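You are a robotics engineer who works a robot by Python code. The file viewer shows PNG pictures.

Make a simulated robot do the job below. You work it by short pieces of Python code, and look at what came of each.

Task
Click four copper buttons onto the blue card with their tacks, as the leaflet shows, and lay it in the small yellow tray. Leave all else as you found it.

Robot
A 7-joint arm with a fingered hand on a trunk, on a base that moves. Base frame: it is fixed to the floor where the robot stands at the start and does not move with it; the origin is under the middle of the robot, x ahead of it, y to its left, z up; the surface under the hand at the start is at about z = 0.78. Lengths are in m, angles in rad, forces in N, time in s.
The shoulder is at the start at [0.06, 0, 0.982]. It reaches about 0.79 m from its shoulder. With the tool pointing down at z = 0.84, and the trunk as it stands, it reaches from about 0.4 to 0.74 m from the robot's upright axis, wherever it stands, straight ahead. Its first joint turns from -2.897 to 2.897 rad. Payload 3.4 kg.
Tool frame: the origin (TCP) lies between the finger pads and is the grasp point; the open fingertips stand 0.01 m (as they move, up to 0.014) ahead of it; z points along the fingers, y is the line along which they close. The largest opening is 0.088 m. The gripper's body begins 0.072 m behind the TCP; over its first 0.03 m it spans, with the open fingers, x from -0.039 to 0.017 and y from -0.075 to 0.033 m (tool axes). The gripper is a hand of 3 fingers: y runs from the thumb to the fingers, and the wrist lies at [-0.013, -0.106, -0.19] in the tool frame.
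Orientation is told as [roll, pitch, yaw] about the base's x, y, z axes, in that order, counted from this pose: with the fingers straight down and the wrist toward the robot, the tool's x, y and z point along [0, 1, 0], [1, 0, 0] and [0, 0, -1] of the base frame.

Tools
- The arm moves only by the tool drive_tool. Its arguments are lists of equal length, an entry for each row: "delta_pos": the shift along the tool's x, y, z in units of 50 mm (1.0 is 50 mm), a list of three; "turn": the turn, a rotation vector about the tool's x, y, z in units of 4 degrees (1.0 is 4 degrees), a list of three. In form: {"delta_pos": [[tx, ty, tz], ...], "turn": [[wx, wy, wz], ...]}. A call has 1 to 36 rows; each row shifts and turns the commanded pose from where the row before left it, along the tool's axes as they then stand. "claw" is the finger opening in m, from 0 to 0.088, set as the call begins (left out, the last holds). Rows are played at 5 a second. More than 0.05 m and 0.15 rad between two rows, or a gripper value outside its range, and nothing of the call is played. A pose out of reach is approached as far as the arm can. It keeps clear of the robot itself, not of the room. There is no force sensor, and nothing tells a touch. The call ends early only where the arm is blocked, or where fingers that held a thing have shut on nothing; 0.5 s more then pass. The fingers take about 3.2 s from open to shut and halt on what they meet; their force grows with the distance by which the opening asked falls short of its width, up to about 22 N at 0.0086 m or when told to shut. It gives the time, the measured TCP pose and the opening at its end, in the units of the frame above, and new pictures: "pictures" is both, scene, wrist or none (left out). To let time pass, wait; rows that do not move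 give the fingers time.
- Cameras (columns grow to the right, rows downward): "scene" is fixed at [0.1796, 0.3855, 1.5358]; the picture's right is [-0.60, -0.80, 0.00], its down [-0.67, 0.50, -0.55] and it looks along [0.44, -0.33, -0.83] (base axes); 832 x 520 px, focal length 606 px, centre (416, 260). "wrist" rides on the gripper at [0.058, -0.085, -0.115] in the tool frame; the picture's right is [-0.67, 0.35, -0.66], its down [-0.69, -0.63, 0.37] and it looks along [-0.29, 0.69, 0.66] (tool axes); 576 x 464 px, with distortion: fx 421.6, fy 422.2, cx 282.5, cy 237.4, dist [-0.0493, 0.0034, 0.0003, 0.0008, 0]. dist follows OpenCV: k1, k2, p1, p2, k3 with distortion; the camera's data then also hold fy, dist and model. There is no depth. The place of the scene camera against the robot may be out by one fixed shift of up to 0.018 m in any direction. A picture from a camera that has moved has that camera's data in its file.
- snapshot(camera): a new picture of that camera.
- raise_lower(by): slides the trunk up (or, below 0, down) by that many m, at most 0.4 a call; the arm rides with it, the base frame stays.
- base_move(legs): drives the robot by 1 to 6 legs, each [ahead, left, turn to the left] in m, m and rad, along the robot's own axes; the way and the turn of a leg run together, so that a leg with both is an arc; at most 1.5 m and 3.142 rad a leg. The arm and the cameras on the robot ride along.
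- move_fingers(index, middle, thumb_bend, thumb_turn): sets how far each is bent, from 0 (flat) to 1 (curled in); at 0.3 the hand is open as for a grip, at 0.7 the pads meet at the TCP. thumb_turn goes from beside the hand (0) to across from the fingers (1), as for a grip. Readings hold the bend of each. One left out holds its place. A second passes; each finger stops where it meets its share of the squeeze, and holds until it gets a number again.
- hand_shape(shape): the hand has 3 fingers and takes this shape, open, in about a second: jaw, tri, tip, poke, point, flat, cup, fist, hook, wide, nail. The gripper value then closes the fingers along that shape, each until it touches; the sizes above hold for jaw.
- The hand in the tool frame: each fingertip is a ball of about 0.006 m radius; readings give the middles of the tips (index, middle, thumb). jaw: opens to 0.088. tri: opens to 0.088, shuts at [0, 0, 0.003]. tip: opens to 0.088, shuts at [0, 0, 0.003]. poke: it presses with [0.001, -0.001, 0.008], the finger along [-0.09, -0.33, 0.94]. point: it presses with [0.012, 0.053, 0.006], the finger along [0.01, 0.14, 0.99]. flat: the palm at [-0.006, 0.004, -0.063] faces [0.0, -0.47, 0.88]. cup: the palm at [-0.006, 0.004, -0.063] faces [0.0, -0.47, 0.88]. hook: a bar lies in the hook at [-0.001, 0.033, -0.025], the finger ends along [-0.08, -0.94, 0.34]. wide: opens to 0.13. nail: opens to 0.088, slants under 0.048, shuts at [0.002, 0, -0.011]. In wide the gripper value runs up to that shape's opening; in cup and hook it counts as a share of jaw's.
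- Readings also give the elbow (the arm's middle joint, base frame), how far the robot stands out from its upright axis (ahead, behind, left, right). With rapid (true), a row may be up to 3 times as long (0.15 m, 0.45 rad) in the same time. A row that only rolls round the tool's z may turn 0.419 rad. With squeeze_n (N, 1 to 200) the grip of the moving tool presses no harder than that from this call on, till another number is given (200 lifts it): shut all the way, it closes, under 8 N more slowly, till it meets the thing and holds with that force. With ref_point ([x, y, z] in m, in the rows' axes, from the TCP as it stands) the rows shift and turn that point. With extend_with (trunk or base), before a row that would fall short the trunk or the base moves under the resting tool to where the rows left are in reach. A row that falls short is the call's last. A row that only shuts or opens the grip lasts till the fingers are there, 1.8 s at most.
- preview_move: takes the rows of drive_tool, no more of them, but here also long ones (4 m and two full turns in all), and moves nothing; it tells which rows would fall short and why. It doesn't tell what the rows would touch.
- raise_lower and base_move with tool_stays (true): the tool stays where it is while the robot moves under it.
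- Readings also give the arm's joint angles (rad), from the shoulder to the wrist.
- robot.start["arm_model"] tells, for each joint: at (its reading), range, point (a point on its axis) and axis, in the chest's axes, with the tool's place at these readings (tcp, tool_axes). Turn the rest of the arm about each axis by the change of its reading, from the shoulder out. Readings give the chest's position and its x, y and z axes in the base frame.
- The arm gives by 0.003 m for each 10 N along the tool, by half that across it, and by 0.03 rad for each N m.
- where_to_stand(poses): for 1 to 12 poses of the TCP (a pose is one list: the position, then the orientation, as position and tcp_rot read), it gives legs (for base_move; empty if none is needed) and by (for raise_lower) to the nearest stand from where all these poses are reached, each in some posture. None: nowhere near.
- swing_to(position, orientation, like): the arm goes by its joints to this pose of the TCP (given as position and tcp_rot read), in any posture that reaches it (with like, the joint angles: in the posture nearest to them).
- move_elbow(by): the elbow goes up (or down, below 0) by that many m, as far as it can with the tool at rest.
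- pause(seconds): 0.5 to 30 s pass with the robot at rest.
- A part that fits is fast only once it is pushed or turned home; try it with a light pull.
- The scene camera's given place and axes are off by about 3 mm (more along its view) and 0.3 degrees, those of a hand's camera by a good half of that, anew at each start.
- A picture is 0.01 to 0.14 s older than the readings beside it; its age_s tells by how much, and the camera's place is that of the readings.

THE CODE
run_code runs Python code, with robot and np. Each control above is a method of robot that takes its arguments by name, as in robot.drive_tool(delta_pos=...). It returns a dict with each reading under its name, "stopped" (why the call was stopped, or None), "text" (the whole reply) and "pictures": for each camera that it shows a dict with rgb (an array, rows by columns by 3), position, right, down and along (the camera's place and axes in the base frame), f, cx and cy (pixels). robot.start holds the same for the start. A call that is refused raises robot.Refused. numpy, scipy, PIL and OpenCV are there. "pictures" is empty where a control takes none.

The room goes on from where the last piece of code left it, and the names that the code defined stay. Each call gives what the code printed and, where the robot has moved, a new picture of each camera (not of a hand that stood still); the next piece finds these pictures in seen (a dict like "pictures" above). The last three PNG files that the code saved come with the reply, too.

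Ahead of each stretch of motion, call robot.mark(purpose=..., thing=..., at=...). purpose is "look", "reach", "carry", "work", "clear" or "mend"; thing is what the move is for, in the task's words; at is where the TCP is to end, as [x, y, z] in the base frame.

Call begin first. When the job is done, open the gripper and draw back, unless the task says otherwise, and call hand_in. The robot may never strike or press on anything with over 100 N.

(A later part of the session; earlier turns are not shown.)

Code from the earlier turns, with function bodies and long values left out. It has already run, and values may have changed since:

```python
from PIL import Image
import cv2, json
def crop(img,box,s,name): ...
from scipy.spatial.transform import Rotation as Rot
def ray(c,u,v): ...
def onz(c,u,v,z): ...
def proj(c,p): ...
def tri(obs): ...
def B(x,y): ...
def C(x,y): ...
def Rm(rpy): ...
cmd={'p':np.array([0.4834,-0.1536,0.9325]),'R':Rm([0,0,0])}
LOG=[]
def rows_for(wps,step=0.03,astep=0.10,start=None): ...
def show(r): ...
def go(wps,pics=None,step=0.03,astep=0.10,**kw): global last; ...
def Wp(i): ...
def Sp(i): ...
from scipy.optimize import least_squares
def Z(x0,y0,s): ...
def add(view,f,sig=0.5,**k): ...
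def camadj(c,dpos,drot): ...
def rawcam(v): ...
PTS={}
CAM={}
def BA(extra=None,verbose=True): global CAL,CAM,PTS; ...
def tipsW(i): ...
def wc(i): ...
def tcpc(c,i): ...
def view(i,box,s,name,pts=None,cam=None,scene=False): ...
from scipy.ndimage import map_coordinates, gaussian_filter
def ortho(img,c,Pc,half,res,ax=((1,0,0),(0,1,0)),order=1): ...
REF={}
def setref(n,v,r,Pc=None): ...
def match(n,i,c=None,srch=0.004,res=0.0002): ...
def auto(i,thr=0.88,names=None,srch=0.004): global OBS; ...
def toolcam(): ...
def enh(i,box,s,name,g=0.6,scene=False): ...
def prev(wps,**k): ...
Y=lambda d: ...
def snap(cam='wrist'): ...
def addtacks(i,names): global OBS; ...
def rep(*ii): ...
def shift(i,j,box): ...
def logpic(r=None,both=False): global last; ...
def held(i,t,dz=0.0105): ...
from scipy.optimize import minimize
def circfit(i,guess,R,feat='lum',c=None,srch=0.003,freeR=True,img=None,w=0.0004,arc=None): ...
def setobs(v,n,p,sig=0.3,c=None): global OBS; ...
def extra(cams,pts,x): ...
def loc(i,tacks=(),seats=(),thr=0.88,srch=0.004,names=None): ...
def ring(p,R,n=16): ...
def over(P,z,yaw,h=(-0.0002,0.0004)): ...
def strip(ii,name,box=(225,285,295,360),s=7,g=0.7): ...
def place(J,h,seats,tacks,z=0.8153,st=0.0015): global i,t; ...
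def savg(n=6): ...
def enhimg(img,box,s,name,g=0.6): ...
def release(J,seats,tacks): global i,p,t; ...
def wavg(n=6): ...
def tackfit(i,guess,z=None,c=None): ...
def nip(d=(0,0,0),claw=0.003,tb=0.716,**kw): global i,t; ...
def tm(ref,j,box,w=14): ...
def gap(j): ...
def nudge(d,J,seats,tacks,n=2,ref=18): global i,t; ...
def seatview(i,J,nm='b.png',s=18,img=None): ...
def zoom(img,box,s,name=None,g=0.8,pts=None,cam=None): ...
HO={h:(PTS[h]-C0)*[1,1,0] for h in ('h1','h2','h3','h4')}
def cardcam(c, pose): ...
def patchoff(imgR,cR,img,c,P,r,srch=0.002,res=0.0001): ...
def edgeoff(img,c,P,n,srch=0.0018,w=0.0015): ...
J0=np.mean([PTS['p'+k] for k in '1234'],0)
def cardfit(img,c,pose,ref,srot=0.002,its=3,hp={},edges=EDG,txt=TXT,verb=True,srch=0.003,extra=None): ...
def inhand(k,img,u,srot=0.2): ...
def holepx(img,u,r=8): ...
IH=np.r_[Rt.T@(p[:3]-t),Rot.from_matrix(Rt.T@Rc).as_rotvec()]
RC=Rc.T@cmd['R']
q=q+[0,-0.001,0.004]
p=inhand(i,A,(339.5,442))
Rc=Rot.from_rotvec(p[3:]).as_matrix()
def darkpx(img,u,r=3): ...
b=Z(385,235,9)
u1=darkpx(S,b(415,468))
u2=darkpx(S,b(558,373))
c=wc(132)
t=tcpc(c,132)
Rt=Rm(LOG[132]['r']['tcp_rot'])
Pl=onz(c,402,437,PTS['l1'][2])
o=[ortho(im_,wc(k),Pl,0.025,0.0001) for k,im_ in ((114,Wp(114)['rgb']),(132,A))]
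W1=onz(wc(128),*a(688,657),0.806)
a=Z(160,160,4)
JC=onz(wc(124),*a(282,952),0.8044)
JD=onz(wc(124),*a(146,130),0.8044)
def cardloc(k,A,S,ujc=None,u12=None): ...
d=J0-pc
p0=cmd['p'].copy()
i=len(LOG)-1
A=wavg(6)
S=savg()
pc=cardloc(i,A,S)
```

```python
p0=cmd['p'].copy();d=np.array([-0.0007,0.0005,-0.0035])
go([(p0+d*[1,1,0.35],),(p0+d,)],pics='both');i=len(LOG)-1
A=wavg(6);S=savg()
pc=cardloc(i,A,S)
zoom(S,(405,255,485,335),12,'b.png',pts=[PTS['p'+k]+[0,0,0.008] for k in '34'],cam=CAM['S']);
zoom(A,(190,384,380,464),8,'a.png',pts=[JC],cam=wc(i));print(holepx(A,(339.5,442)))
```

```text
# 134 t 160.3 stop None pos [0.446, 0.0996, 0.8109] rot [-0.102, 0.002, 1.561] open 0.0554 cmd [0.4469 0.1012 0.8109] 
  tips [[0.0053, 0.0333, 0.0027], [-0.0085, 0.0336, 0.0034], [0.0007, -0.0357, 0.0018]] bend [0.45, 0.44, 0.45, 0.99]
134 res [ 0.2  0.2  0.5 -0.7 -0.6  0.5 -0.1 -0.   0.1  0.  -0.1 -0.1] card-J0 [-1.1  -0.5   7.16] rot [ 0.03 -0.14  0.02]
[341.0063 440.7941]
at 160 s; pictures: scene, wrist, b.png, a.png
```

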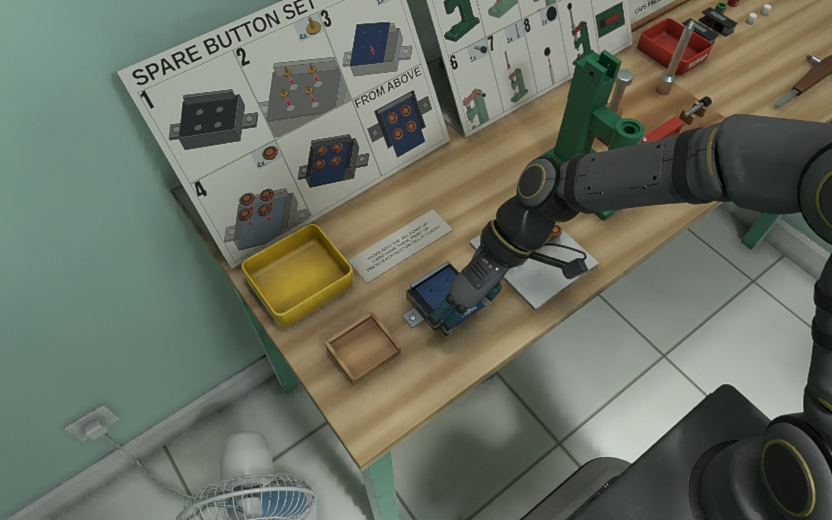

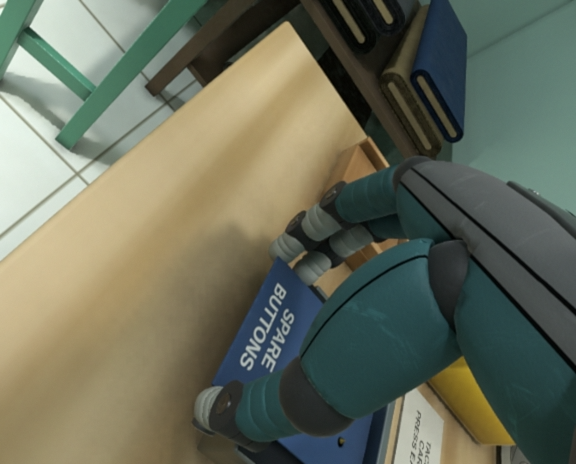

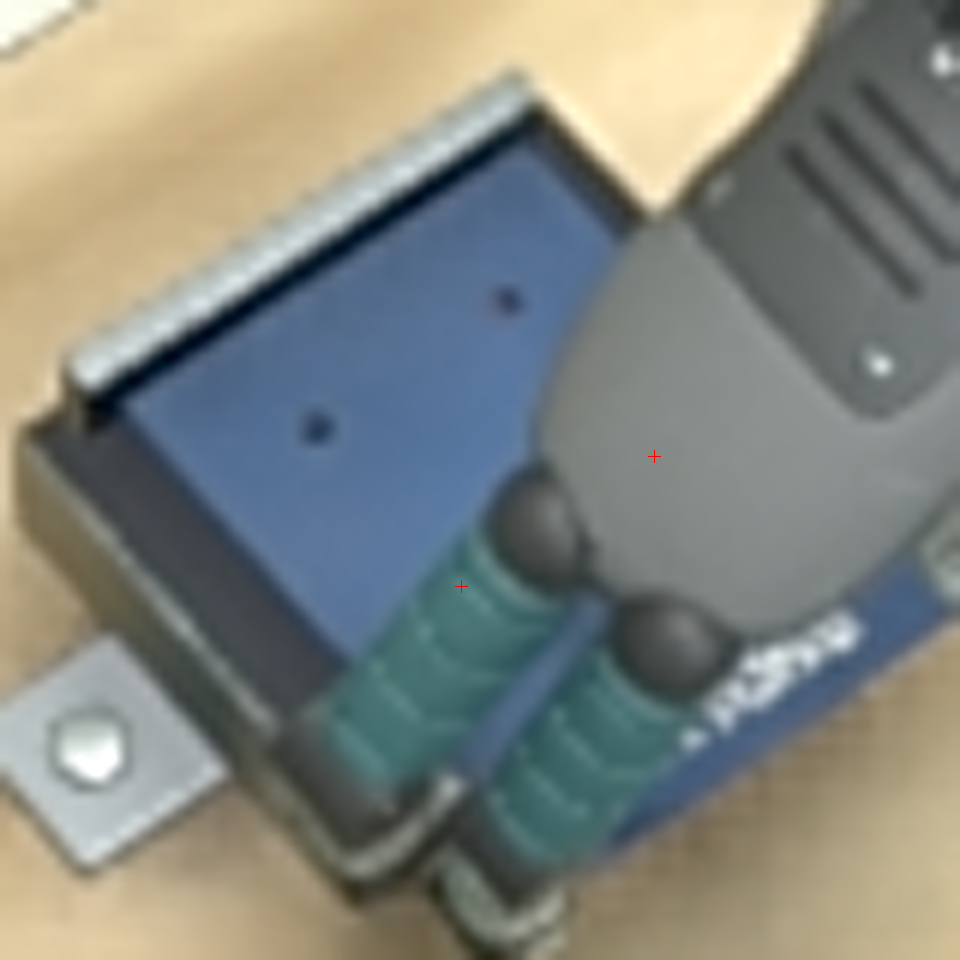

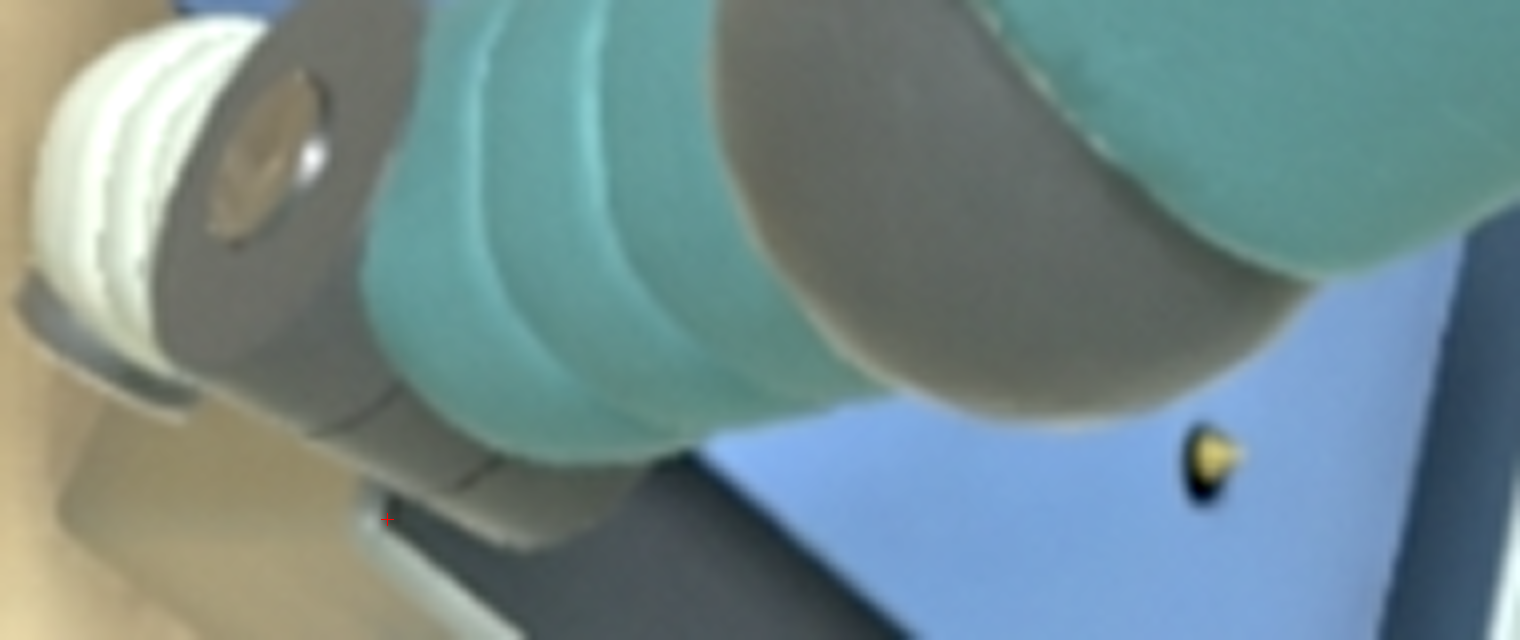

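```python
p0=cmd['p'].copy();d=np.array([0.0005,0.0003,-0.0052])
go([(p0+d*[1,1,0.15],),(p0+d*[1,1,0.55],),(p0+d,)],pics='both');i=len(LOG)-1
A=wavg(6);S=savg()
pc=cardloc(i,A,S)
zoom(S,(405,255,485,335),12,'b.png',pts=[PTS['p'+k]+[0,0,0.008] for k in '34'],cam=CAM['S']);
zoom(A,(180,195,420,464),5,'a.png',pts=[JC],cam=wc(i));
```

```text
# 135 t 161.3 stop None pos [0.4459, 0.1012, 0.8051] rot [-0.102, 0.002, 1.561] open 0.0554 cmd [0.4474 0.1015 0.8057] 
  tips [[0.0053, 0.0333, 0.0027], [-0.0085, 0.0336, 0.0034], [0.0007, -0.0357, 0.0018]] bend [0.45, 0.44, 0.45, 0.99]
135 res [-0.1 -0.2 -0.3  0.8  0.3 -0.4  0.7 -0.4  0.7  0.  -0.2 -0. ] card-J0 [ 0.13 -0.31  1.51] rot [ 0.03 -0.14  0.02]
at 161 s; pictures: scene, wrist, b.png, a.png
```

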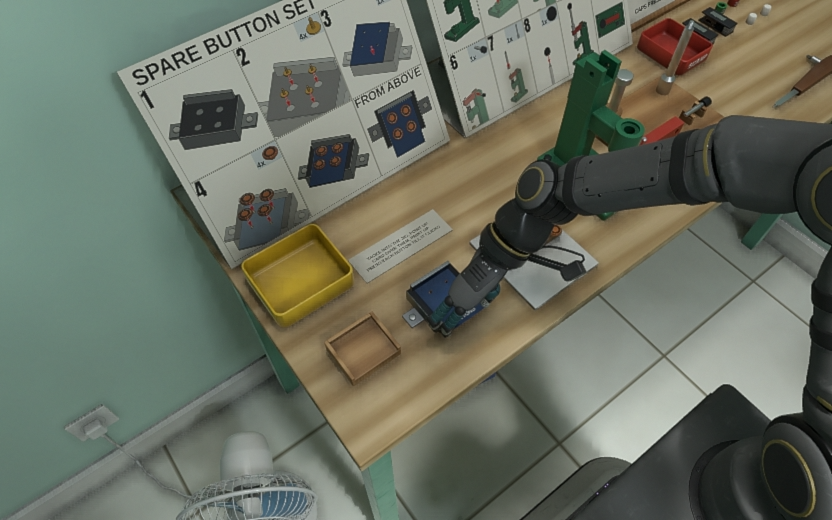

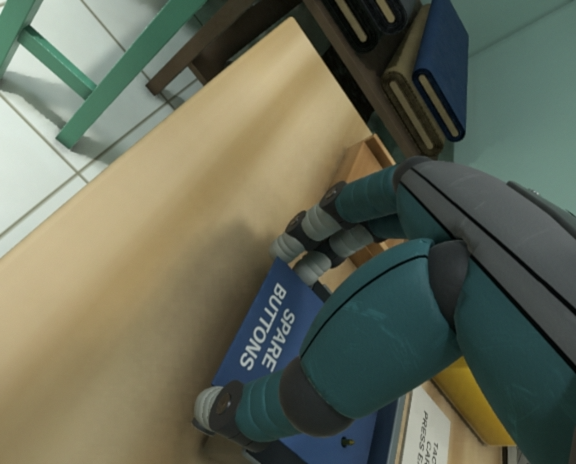

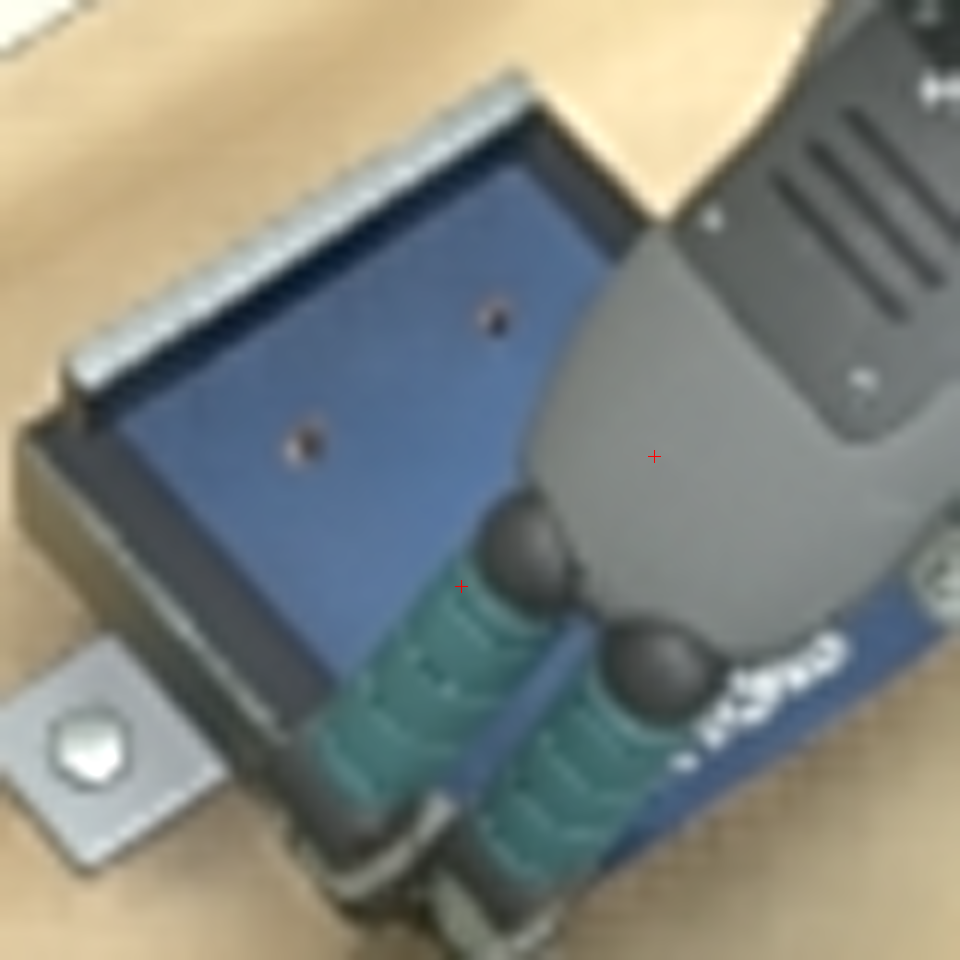

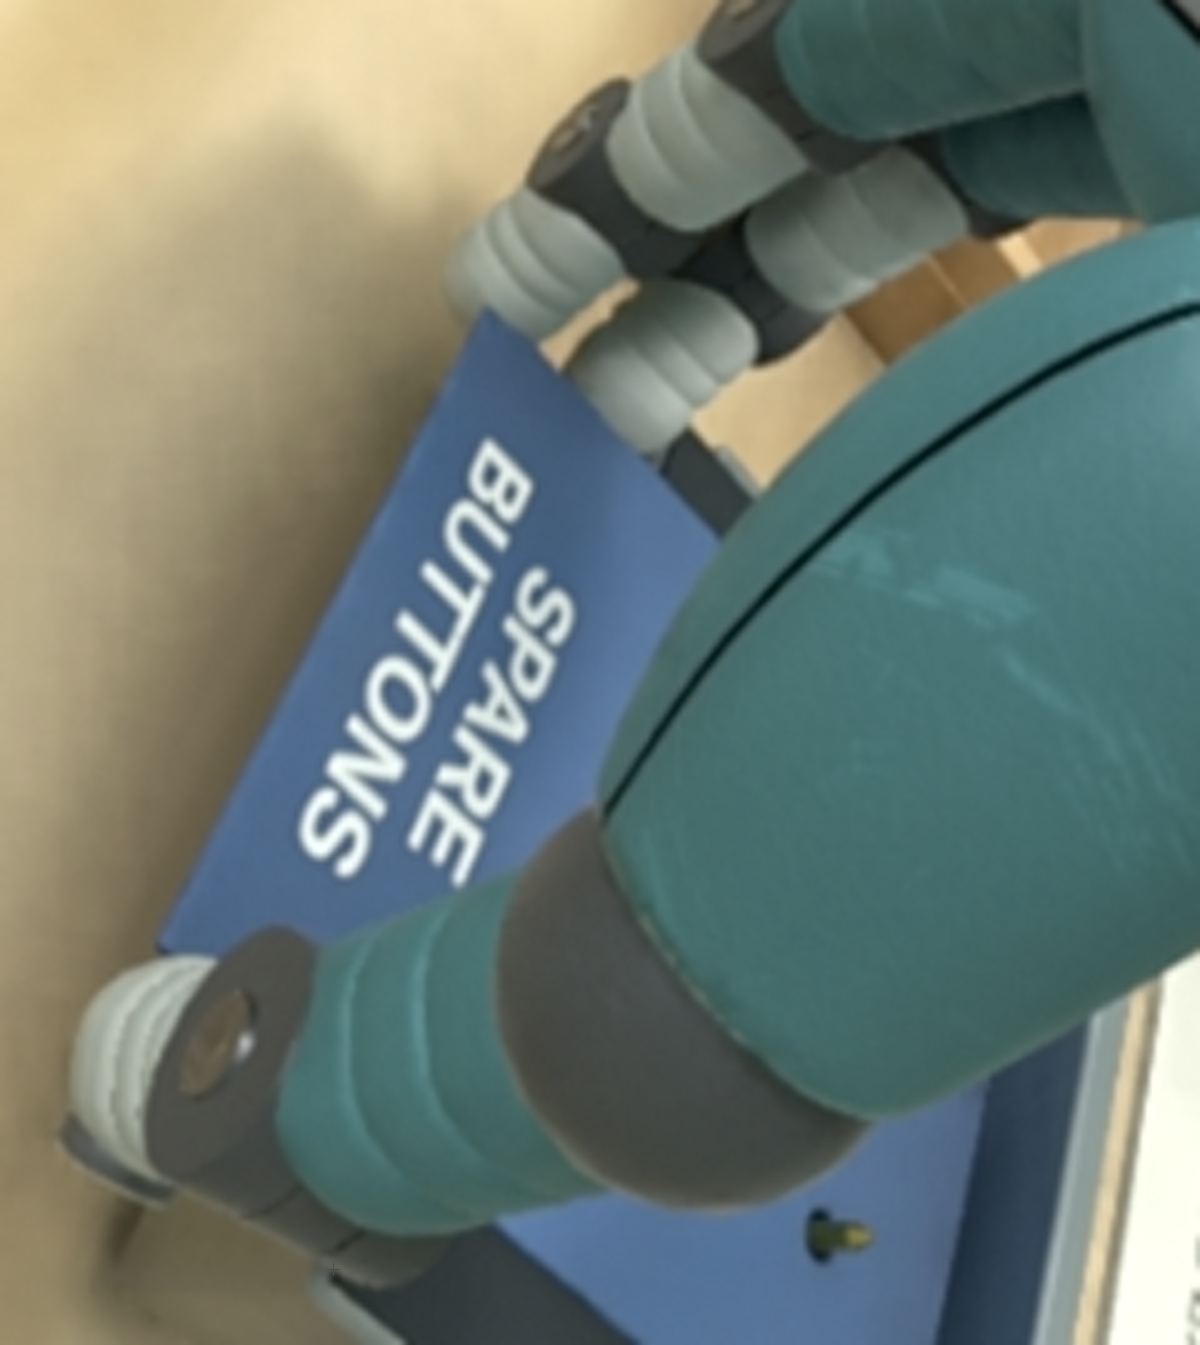

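```python
out=[]
for k,n in ((119,'b3'),(107,'b3'),(100,'b2'),(100,'b1')):
    u=proj(wc(k),PTS[n]).astype(int);img=Wp(k)['rgb'] if k!=100 else np.mean([Wp(j)['rgb'] for j in (97,98,99,100,101)],0)
    out.append(zoom(img,(u[0]-32,u[1]-26,u[0]+26,u[1]+32),9,g=0.6))
Image.fromarray(np.vstack([np.hstack(out[:2]),np.hstack(out[2:])])).save('a.png')
for n in ('b1','b2','b3','b4','s1'): print(n,PTS[n],REF.get(n))
# lowest-elevation views
vv=[]
for k in range(len(LOG)):
    if 'wrist' not in LOG[k]['r']['pictures']: continue
    for n in ('b1','b2','b3','b4','s1'):
        c=wc(k);u=proj(c,PTS[n]);d=PTS[n]-c['position']
        if d@c['along']>0.05 and 15<u[0]<560 and 15<u[1]<450 and (u[1]<160 or u[0]<230 or u[1]>400 and u[0]<480): vv.append((round(np.degrees(np.arcsin(-d[2]/np.linalg.norm(d)))),k,n,u.round(),round(np.linalg.norm(d),3)))
for v in sorted(vv,key=lambda v:v[0])[:12]: print(v)
print([v for v in vv if v[3][1]>400][:12])
```

```text
b1 [ 0.5298 -0.0089  0.8083] (1, 250.75, 220.75, 0.0068)
b2 [ 0.5165 -0.0514  0.7983] None
b3 [ 0.4791 -0.0055  0.8083] (1, 205.0, 278.0, 0.0068)
b4 [ 0.4787 -0.0992  0.8082] (0, 41.25, 317.5, 0.0068)
s1 [ 0.5289 -0.0994  0.8076] (0, 101.5, 254.75, 0.0068)
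(26, 107, 'b1', array([360., 103.]), np.float64(0.25))
(26, 109, 'b1', array([360., 103.]), np.float64(0.251))
(26, 110, 'b1', array([360., 102.]), np.float64(0.251))
(27, 106, 'b1', array([353., 107.]), np.float64(0.251))
(27, 108, 'b1', array([354., 109.]), np.float64(0.253))
(28, 95, 'b1', array([350., 115.]), np.float64(0.257))
(28, 96, 'b1', array([349., 115.]), np.float64(0.257))
(28, 99, 'b1', array([350., 115.]), np.float64(0.257))
(28, 101, 'b1', array([350., 115.]), np.float64(0.257))
(28, 102, 'b1', array([350., 115.]), np.float64(0.257))
(28, 103, 'b1', array([350., 115.]), np.float64(0.257))
(28, 104, 'b1', array([350., 115.]), np.float64(0.257))
[(40, 41, 'b4', array([356., 436.]), np.float64(0.186)), (32, 41, 's1', array([417., 406.]), np.float64(0.227)), (37, 42, 'b4', array([383., 435.]), np.float64(0.179)), (29, 42, 's1', array([442., 404.]), np.float64(0.221)), (37, 43, 'b4', array([380., 435.]), np.float64(0.18)), (29, 43, 's1', array([440., 404.]), np.float64(0.221)), (37, 45, 'b4', array([382., 434.]), np.float64(0.179)), (29, 45, 's1', array([441., 403.]), np.float64(0.22)), (38, 46, 'b4', array([369., 435.]), np.float64(0.182)), (31, 46, 's1', array([429., 405.]), np.float64(0.224)), (37, 47, 'b4', array([377., 433.]), np.float64(0.178)), (30, 47, 's1', array([436., 402.]), np.float64(0.22))]
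at 161 s; pictures: a.png
```

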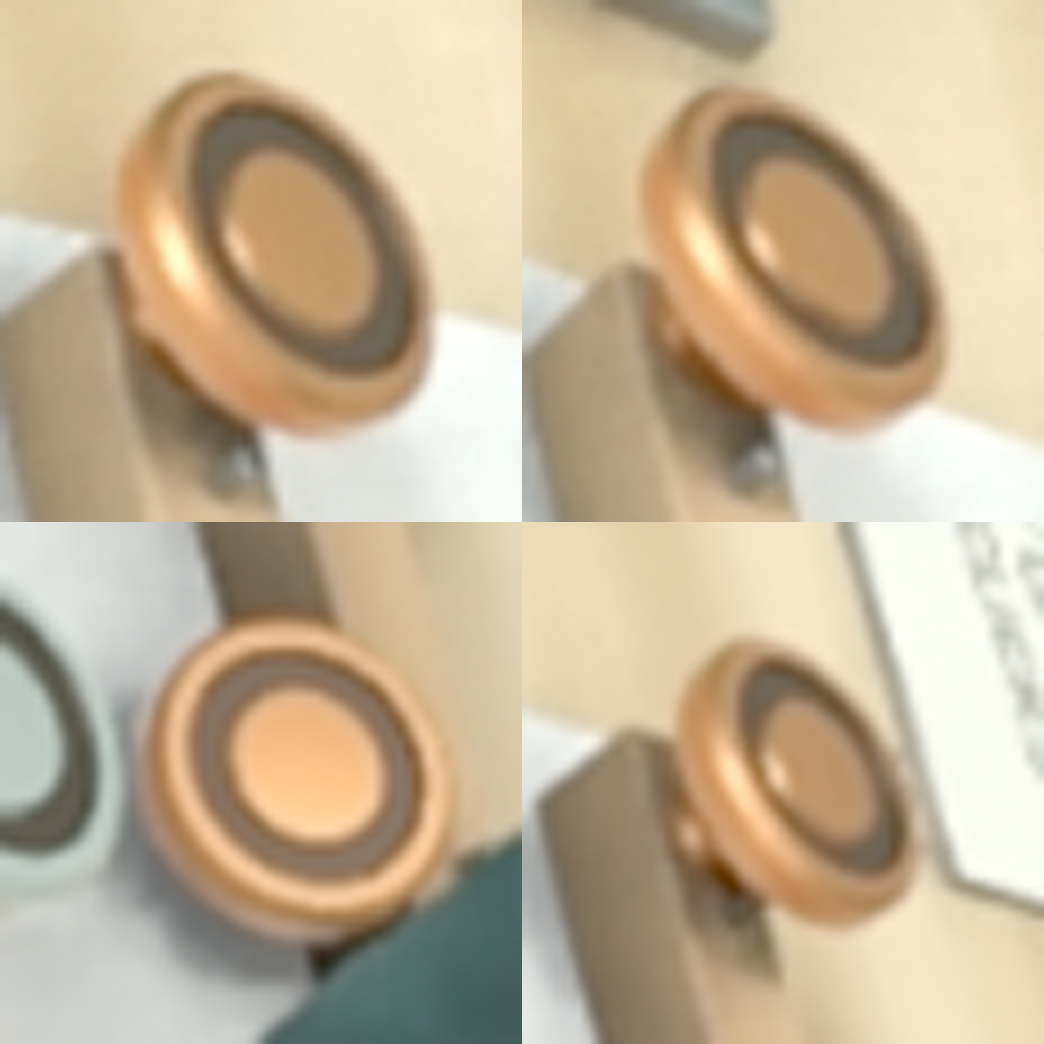

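```python
vs=[0,1,2,3,4,5,20,41,66,100,106,111]
for n in ('b2',):
    out=[]
    for k in vs:
        if 'wrist' not in LOG[k]['r']['pictures']: continue
        u=proj(wc(k),PTS[n]).astype(int)
        if not(40<u[0]<536 and 40<u[1]<424): continue
        im=zoom(Wp(k)['rgb'],(u[0]-40,u[1]-40,u[0]+40,u[1]+40),5,g=0.7);cv2.putText(im,str(k),(5,25),0,0.8,(255,0,0),2);out.append(im)
    while len(out)%4: out.append(0*out[0])
    Image.fromarray(np.vstack([np.hstack(out[k:k+4]) for k in range(0,len(out),4)])).save('a.png')
Image.fromarray(np.hstack([zoom(robot.start['pictures']['scene']['rgb'],(470,195,570,280),8),zoom(Sp(97)['rgb'],(470,195,570,280),8)])).save('b.png')
```

```text
at 161 s; pictures: a.png, b.png
```

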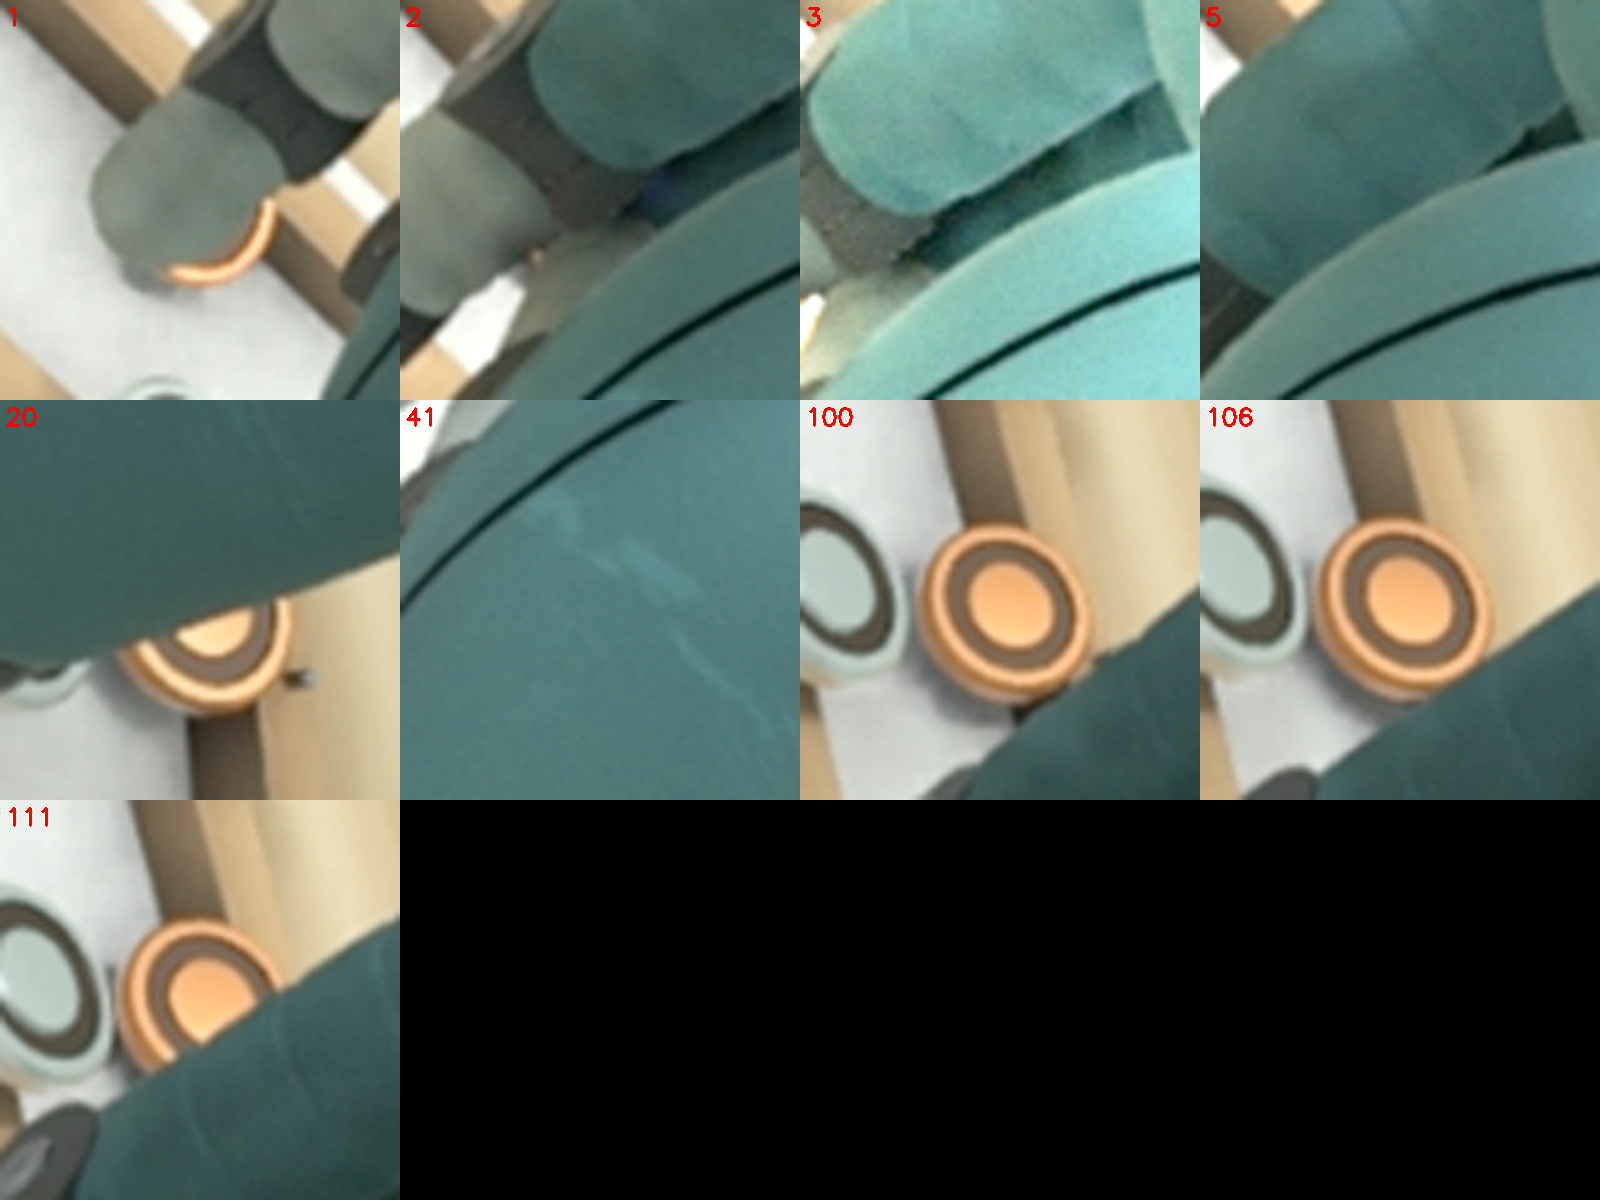

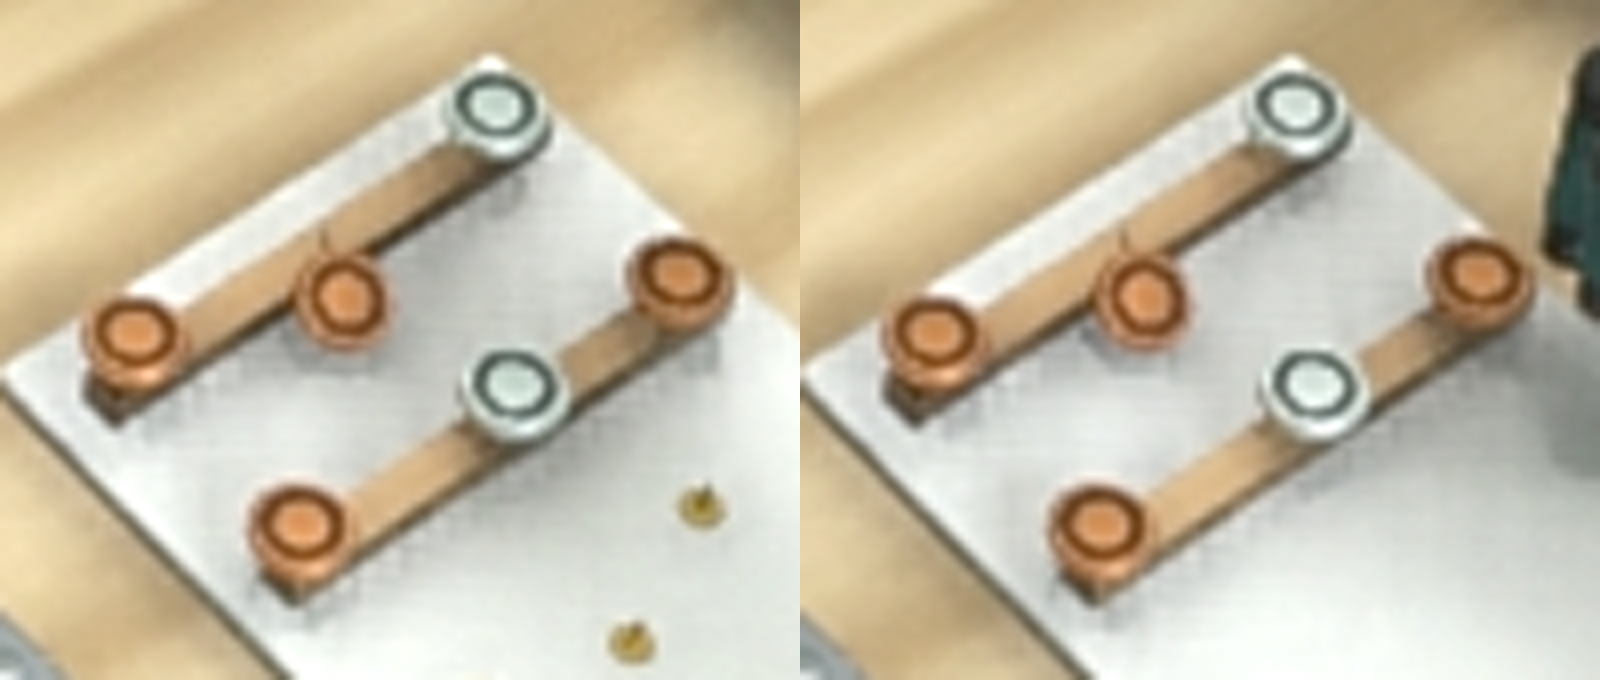

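```python
def ringpts(x,R,n=48,dz=0):
    th=np.linspace(0,2*np.pi,n,endpoint=False);Rb=Rot.from_rotvec([x[3],x[4],0]).as_matrix()
    return x[:3]+np.stack([R*np.cos(th),R*np.sin(th),np.full(n,dz)],-1)@Rb.T
def sampl(F,c,P):
    uv=proj(c,P);return map_coordinates(F,[uv[...,1],uv[...,0]],order=1,mode='nearest')
def prepF(img):
    im=np.asarray(img,float);return np.log(im[...,0]*0.6+im[...,1]*0.4+8)
RR=[0.0043,0.0066]
def butfit(views,x0,free=(0,1,2,3,4),freeR=False,srch=0.003,w=0.0006,ok=None):
    V=[(prepF(im),c,wt) for im,c,wt in views];x0=np.r_[x0,[0]*(5-len(x0)),RR].astype(float);free=list(free)+([5,6] if freeR else [])
    sc=np.array([1e-3,1e-3,1e-3,0.1,0.1,3e-4,3e-4])
    def score(x):
        s=0
        for F,c,wt in V:
            e=np.clip(sampl(F,c,ringpts(x,x[5]-w))-sampl(F,c,ringpts(x,x[5]+w)),-0.1,1.2)+np.clip(sampl(F,c,ringpts(x,x[6]+w))-sampl(F,c,ringpts(x,x[6]-w)),-0.1,1.2);s+=wt*e.mean()
        return -s/sum(v[2] for v in V)
    g=np.arange(-srch,srch+1e-9,0.0005);b=min((score(x0+np.r_[a,b_,0,0,0,0,0]),a,b_) for a in g for b_ in g);x0[:2]+=b[1:]
    def un(v):
        x=x0.copy();x[free]+=v*sc[free];return x
    v=np.zeros(len(free))
    for _ in range(2):
        s=minimize(lambda v:score(un(v)),v,method='Nelder-Mead',options=dict(initial_simplex=np.vstack([v,v+0.7*np.eye(len(v))]),xatol=0.01,fatol=1e-5,maxfev=1500));v=s.x
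    return un(v),-s.fun
S0=np.mean([robot.start['pictures']['scene']['rgb'],Sp(97)['rgb']],0)
W=lambda k:(Wp(k)['rgb'],wc(k),1)
BT={}
for n,ks in (('b3',(1,100,106,116,119)),('b1',(1,100,106,116,119)),('b4',(0,41,42)),('b2',(100,106,108)),('s2',(100,106,111))):
    x0=np.r_[PTS[n] if n!='s2' else [0.479,-0.058,0.8083],0,-0.5 if n=='b2' else 0]
    x,q=butfit([W(k) for k in ks]+[(S0,CAM['S'],3)],x0,freeR=True);BT[n]=x;print(n,x[:3],np.degrees(x[3:5]).round(1),x[5:],round(q,2))
```

```text
b3 [ 0.4791 -0.0055  0.8086] [ 1.6 -3.7] [0.005  0.0077] 1.01
b1 [ 0.5293 -0.0093  0.8086] [ 1.4 -3.3] [0.005  0.0076] 0.85
b4 [ 0.4788 -0.0995  0.8081] [-0.2 -1.5] [0.0049 0.0077] 1.08
b2 [ 0.5161 -0.0515  0.7992] [  1.2 -24.6] [0.005  0.0077] 1.04
s2 [ 0.4787 -0.0573  0.8084] [ 0.7 -2. ] [0.0052 0.0076] 1.31
at 161 s; pictures: none, as the robot has not moved
```

```python
RR[:]=[0.005,0.00765]
def butov(img,c,x,s=10,r=34,H=0.009,g=0.6):
    u=proj(c,x[:3]).astype(int)
    pts=np.vstack([ringpts(x,0.010,24,-0.001),ringpts(x,0.010,24,-0.0035),ringpts(x,0.004,12,-H)])
    box=(u[0]-r,u[1]-r,u[0]+r,u[1]+r);pad=60;im=np.pad(np.asarray(img,float),((pad,pad),(pad,pad),(0,0)),mode='edge')
    o=zoom(im,tuple(np.array(box)+pad),s,g=g)
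    for k,q in enumerate((proj(c,pts)+.5-box[:2])*s): cv2.circle(o,(int(round(q[0])),int(round(q[1]))),2,[(255,0,0),(0,0,255),(0,200,0)][k//24],-1)
    return o
xs={n:np.r_[BT[n][:3],0,0] for n in BT};xs['b2']=BT['b2']
o=[butov(Wp(107)['rgb'],wc(107),xs['b3'],8),butov(Wp(107)['rgb'],wc(107),xs['b1'],8),butov(Wp(106)['rgb'],wc(106),xs['b2'],8),butov(Wp(42)['rgb'],wc(42),xs['b4'],8)]
Image.fromarray(np.vstack([np.hstack(o[:2]),np.hstack(o[2:])])).save('a.png')
Image.fromarray(np.hstack([zoom(Wp(119)['rgb'],(250,110,390,410),4),zoom(Wp(100)['rgb'],(240,50,380,350),4)])).save('b.png')
```

```text
at 161 s; pictures: a.png, b.png
```

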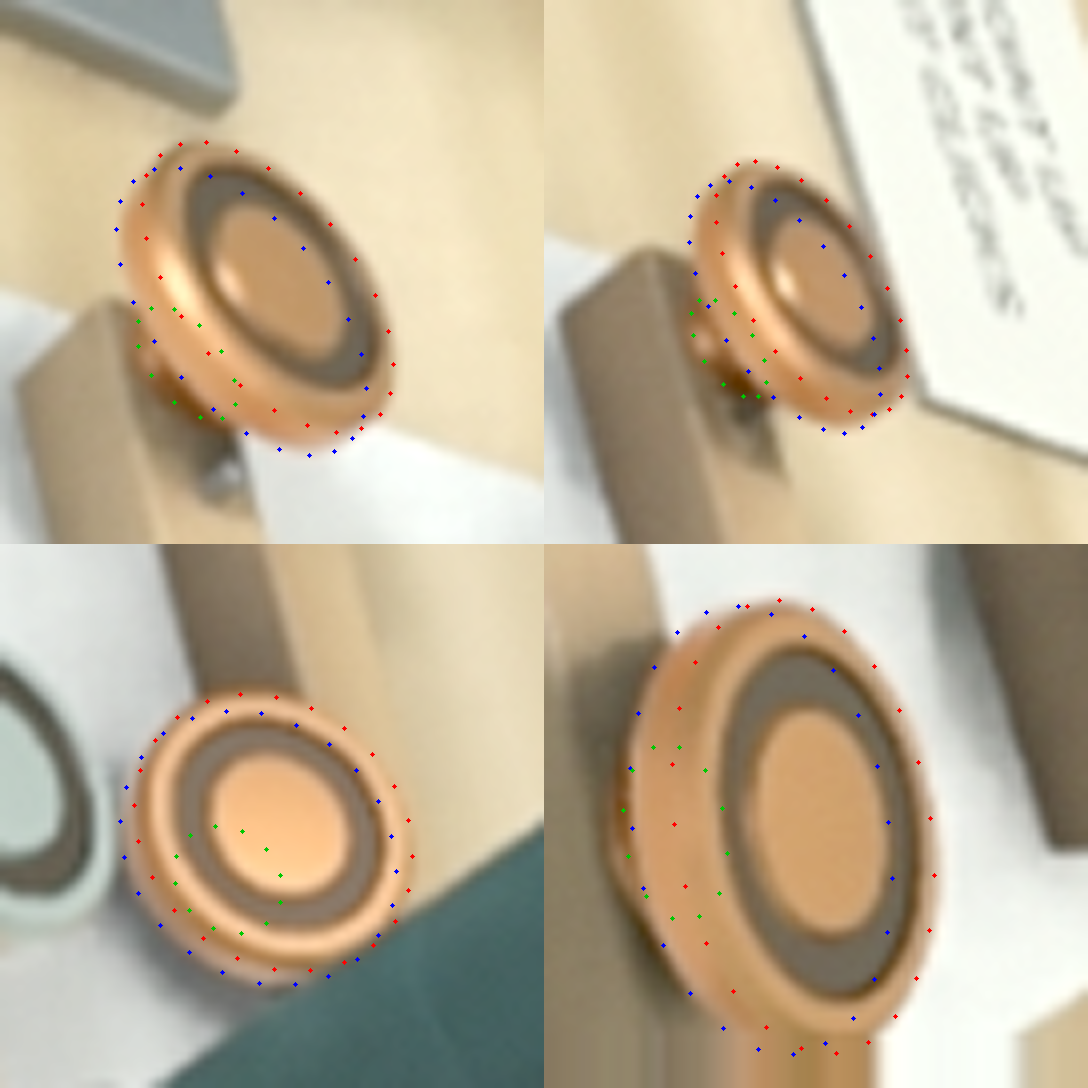

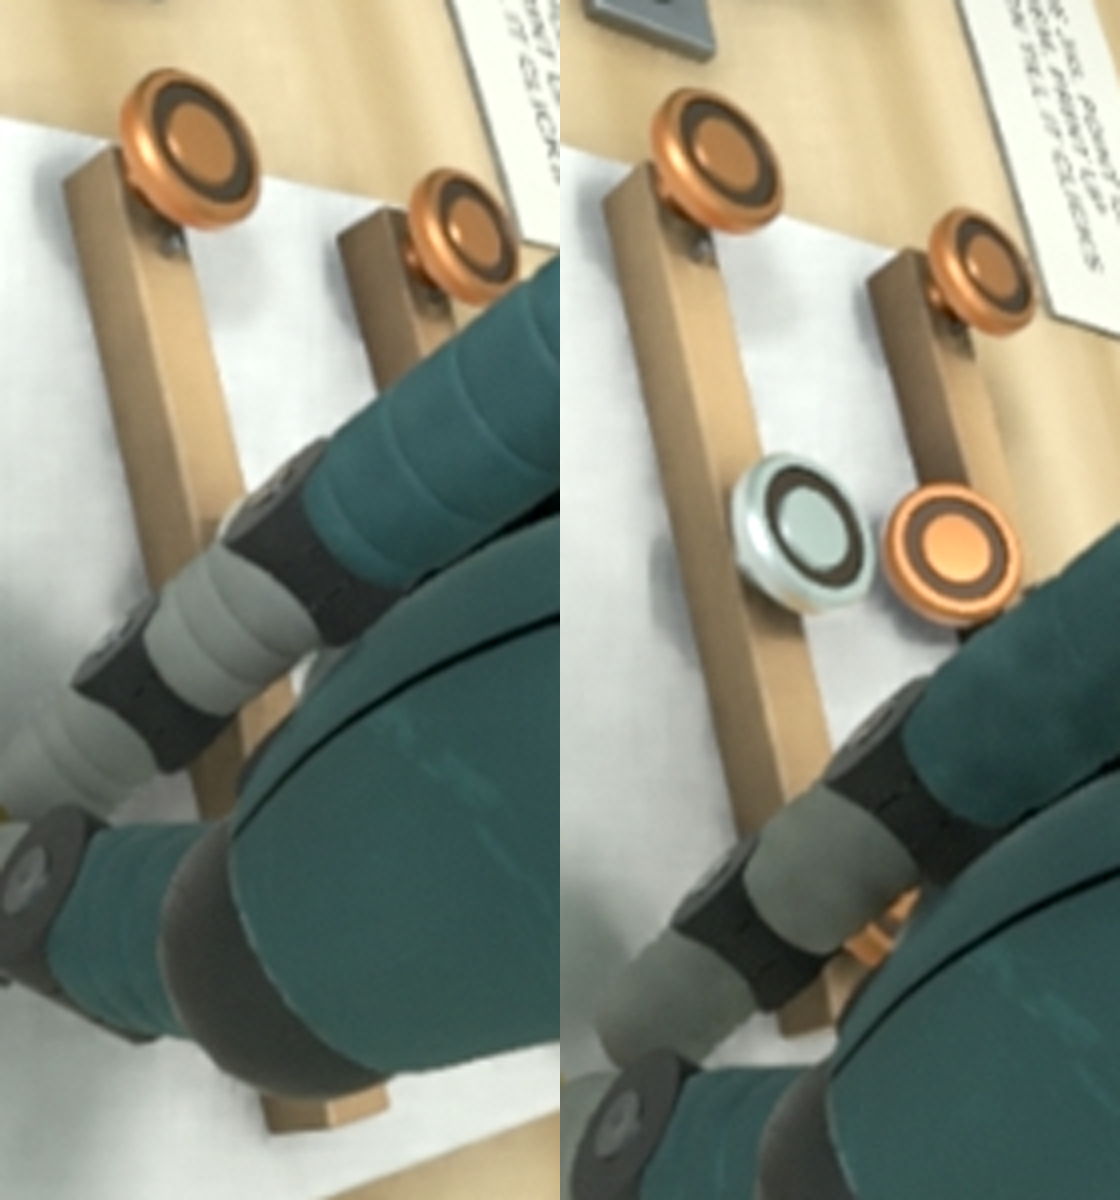

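```python
PCARD=cmd['p'].copy();p0=PCARD
robot.mark(purpose='clear',thing='blue card',at=[0.445,0.088,0.84])
go([(p0,),(p0,),(p0+[-0.001,0,0.001],),(p0+[-0.003,0,0.012],),([0.445,0.090,0.84],Y(84))],claw=0.074,pics='wrist')
robot.mark(purpose='reach',thing='first copper button',at=[0.4791,-0.0055,0.8105])
r=robot.hand_shape(shape='tip'); i=logpic(r,both=True)
A=wavg(6);S=savg()
zoom(S,(405,255,485,335),12,'b.png');zoom(A,(100,200,420,464),4,'a.png');
```

```text
# 136 t 163.8 stop None pos [0.444, 0.089, 0.84] rot [-0.006, 0.004, 1.462] open 0.0715 cmd [0.445 0.09  0.84 ] 
  tips [[0.0052, 0.0433, 0.0031], [-0.0085, 0.0432, 0.0032], [0.0003, -0.0435, 0.0018]] bend [0.37, 0.37, 0.38, 0.98]
# 137 t 164.7 stop None pos [0.4442, 0.0889, 0.84] rot [-0.007, 0.004, 1.461] open 0.0831 cmd [0.445 0.09  0.84 ] 
  tips [[-0.0007, 0.0497, 0.0021], [-0.0073, -0.0034, -0.0362], [0.0002, -0.0504, 0.0008]] bend [0.3, 0.91, 0.34, 0.98]
at 165 s; pictures: scene, wrist, b.png, a.png
```

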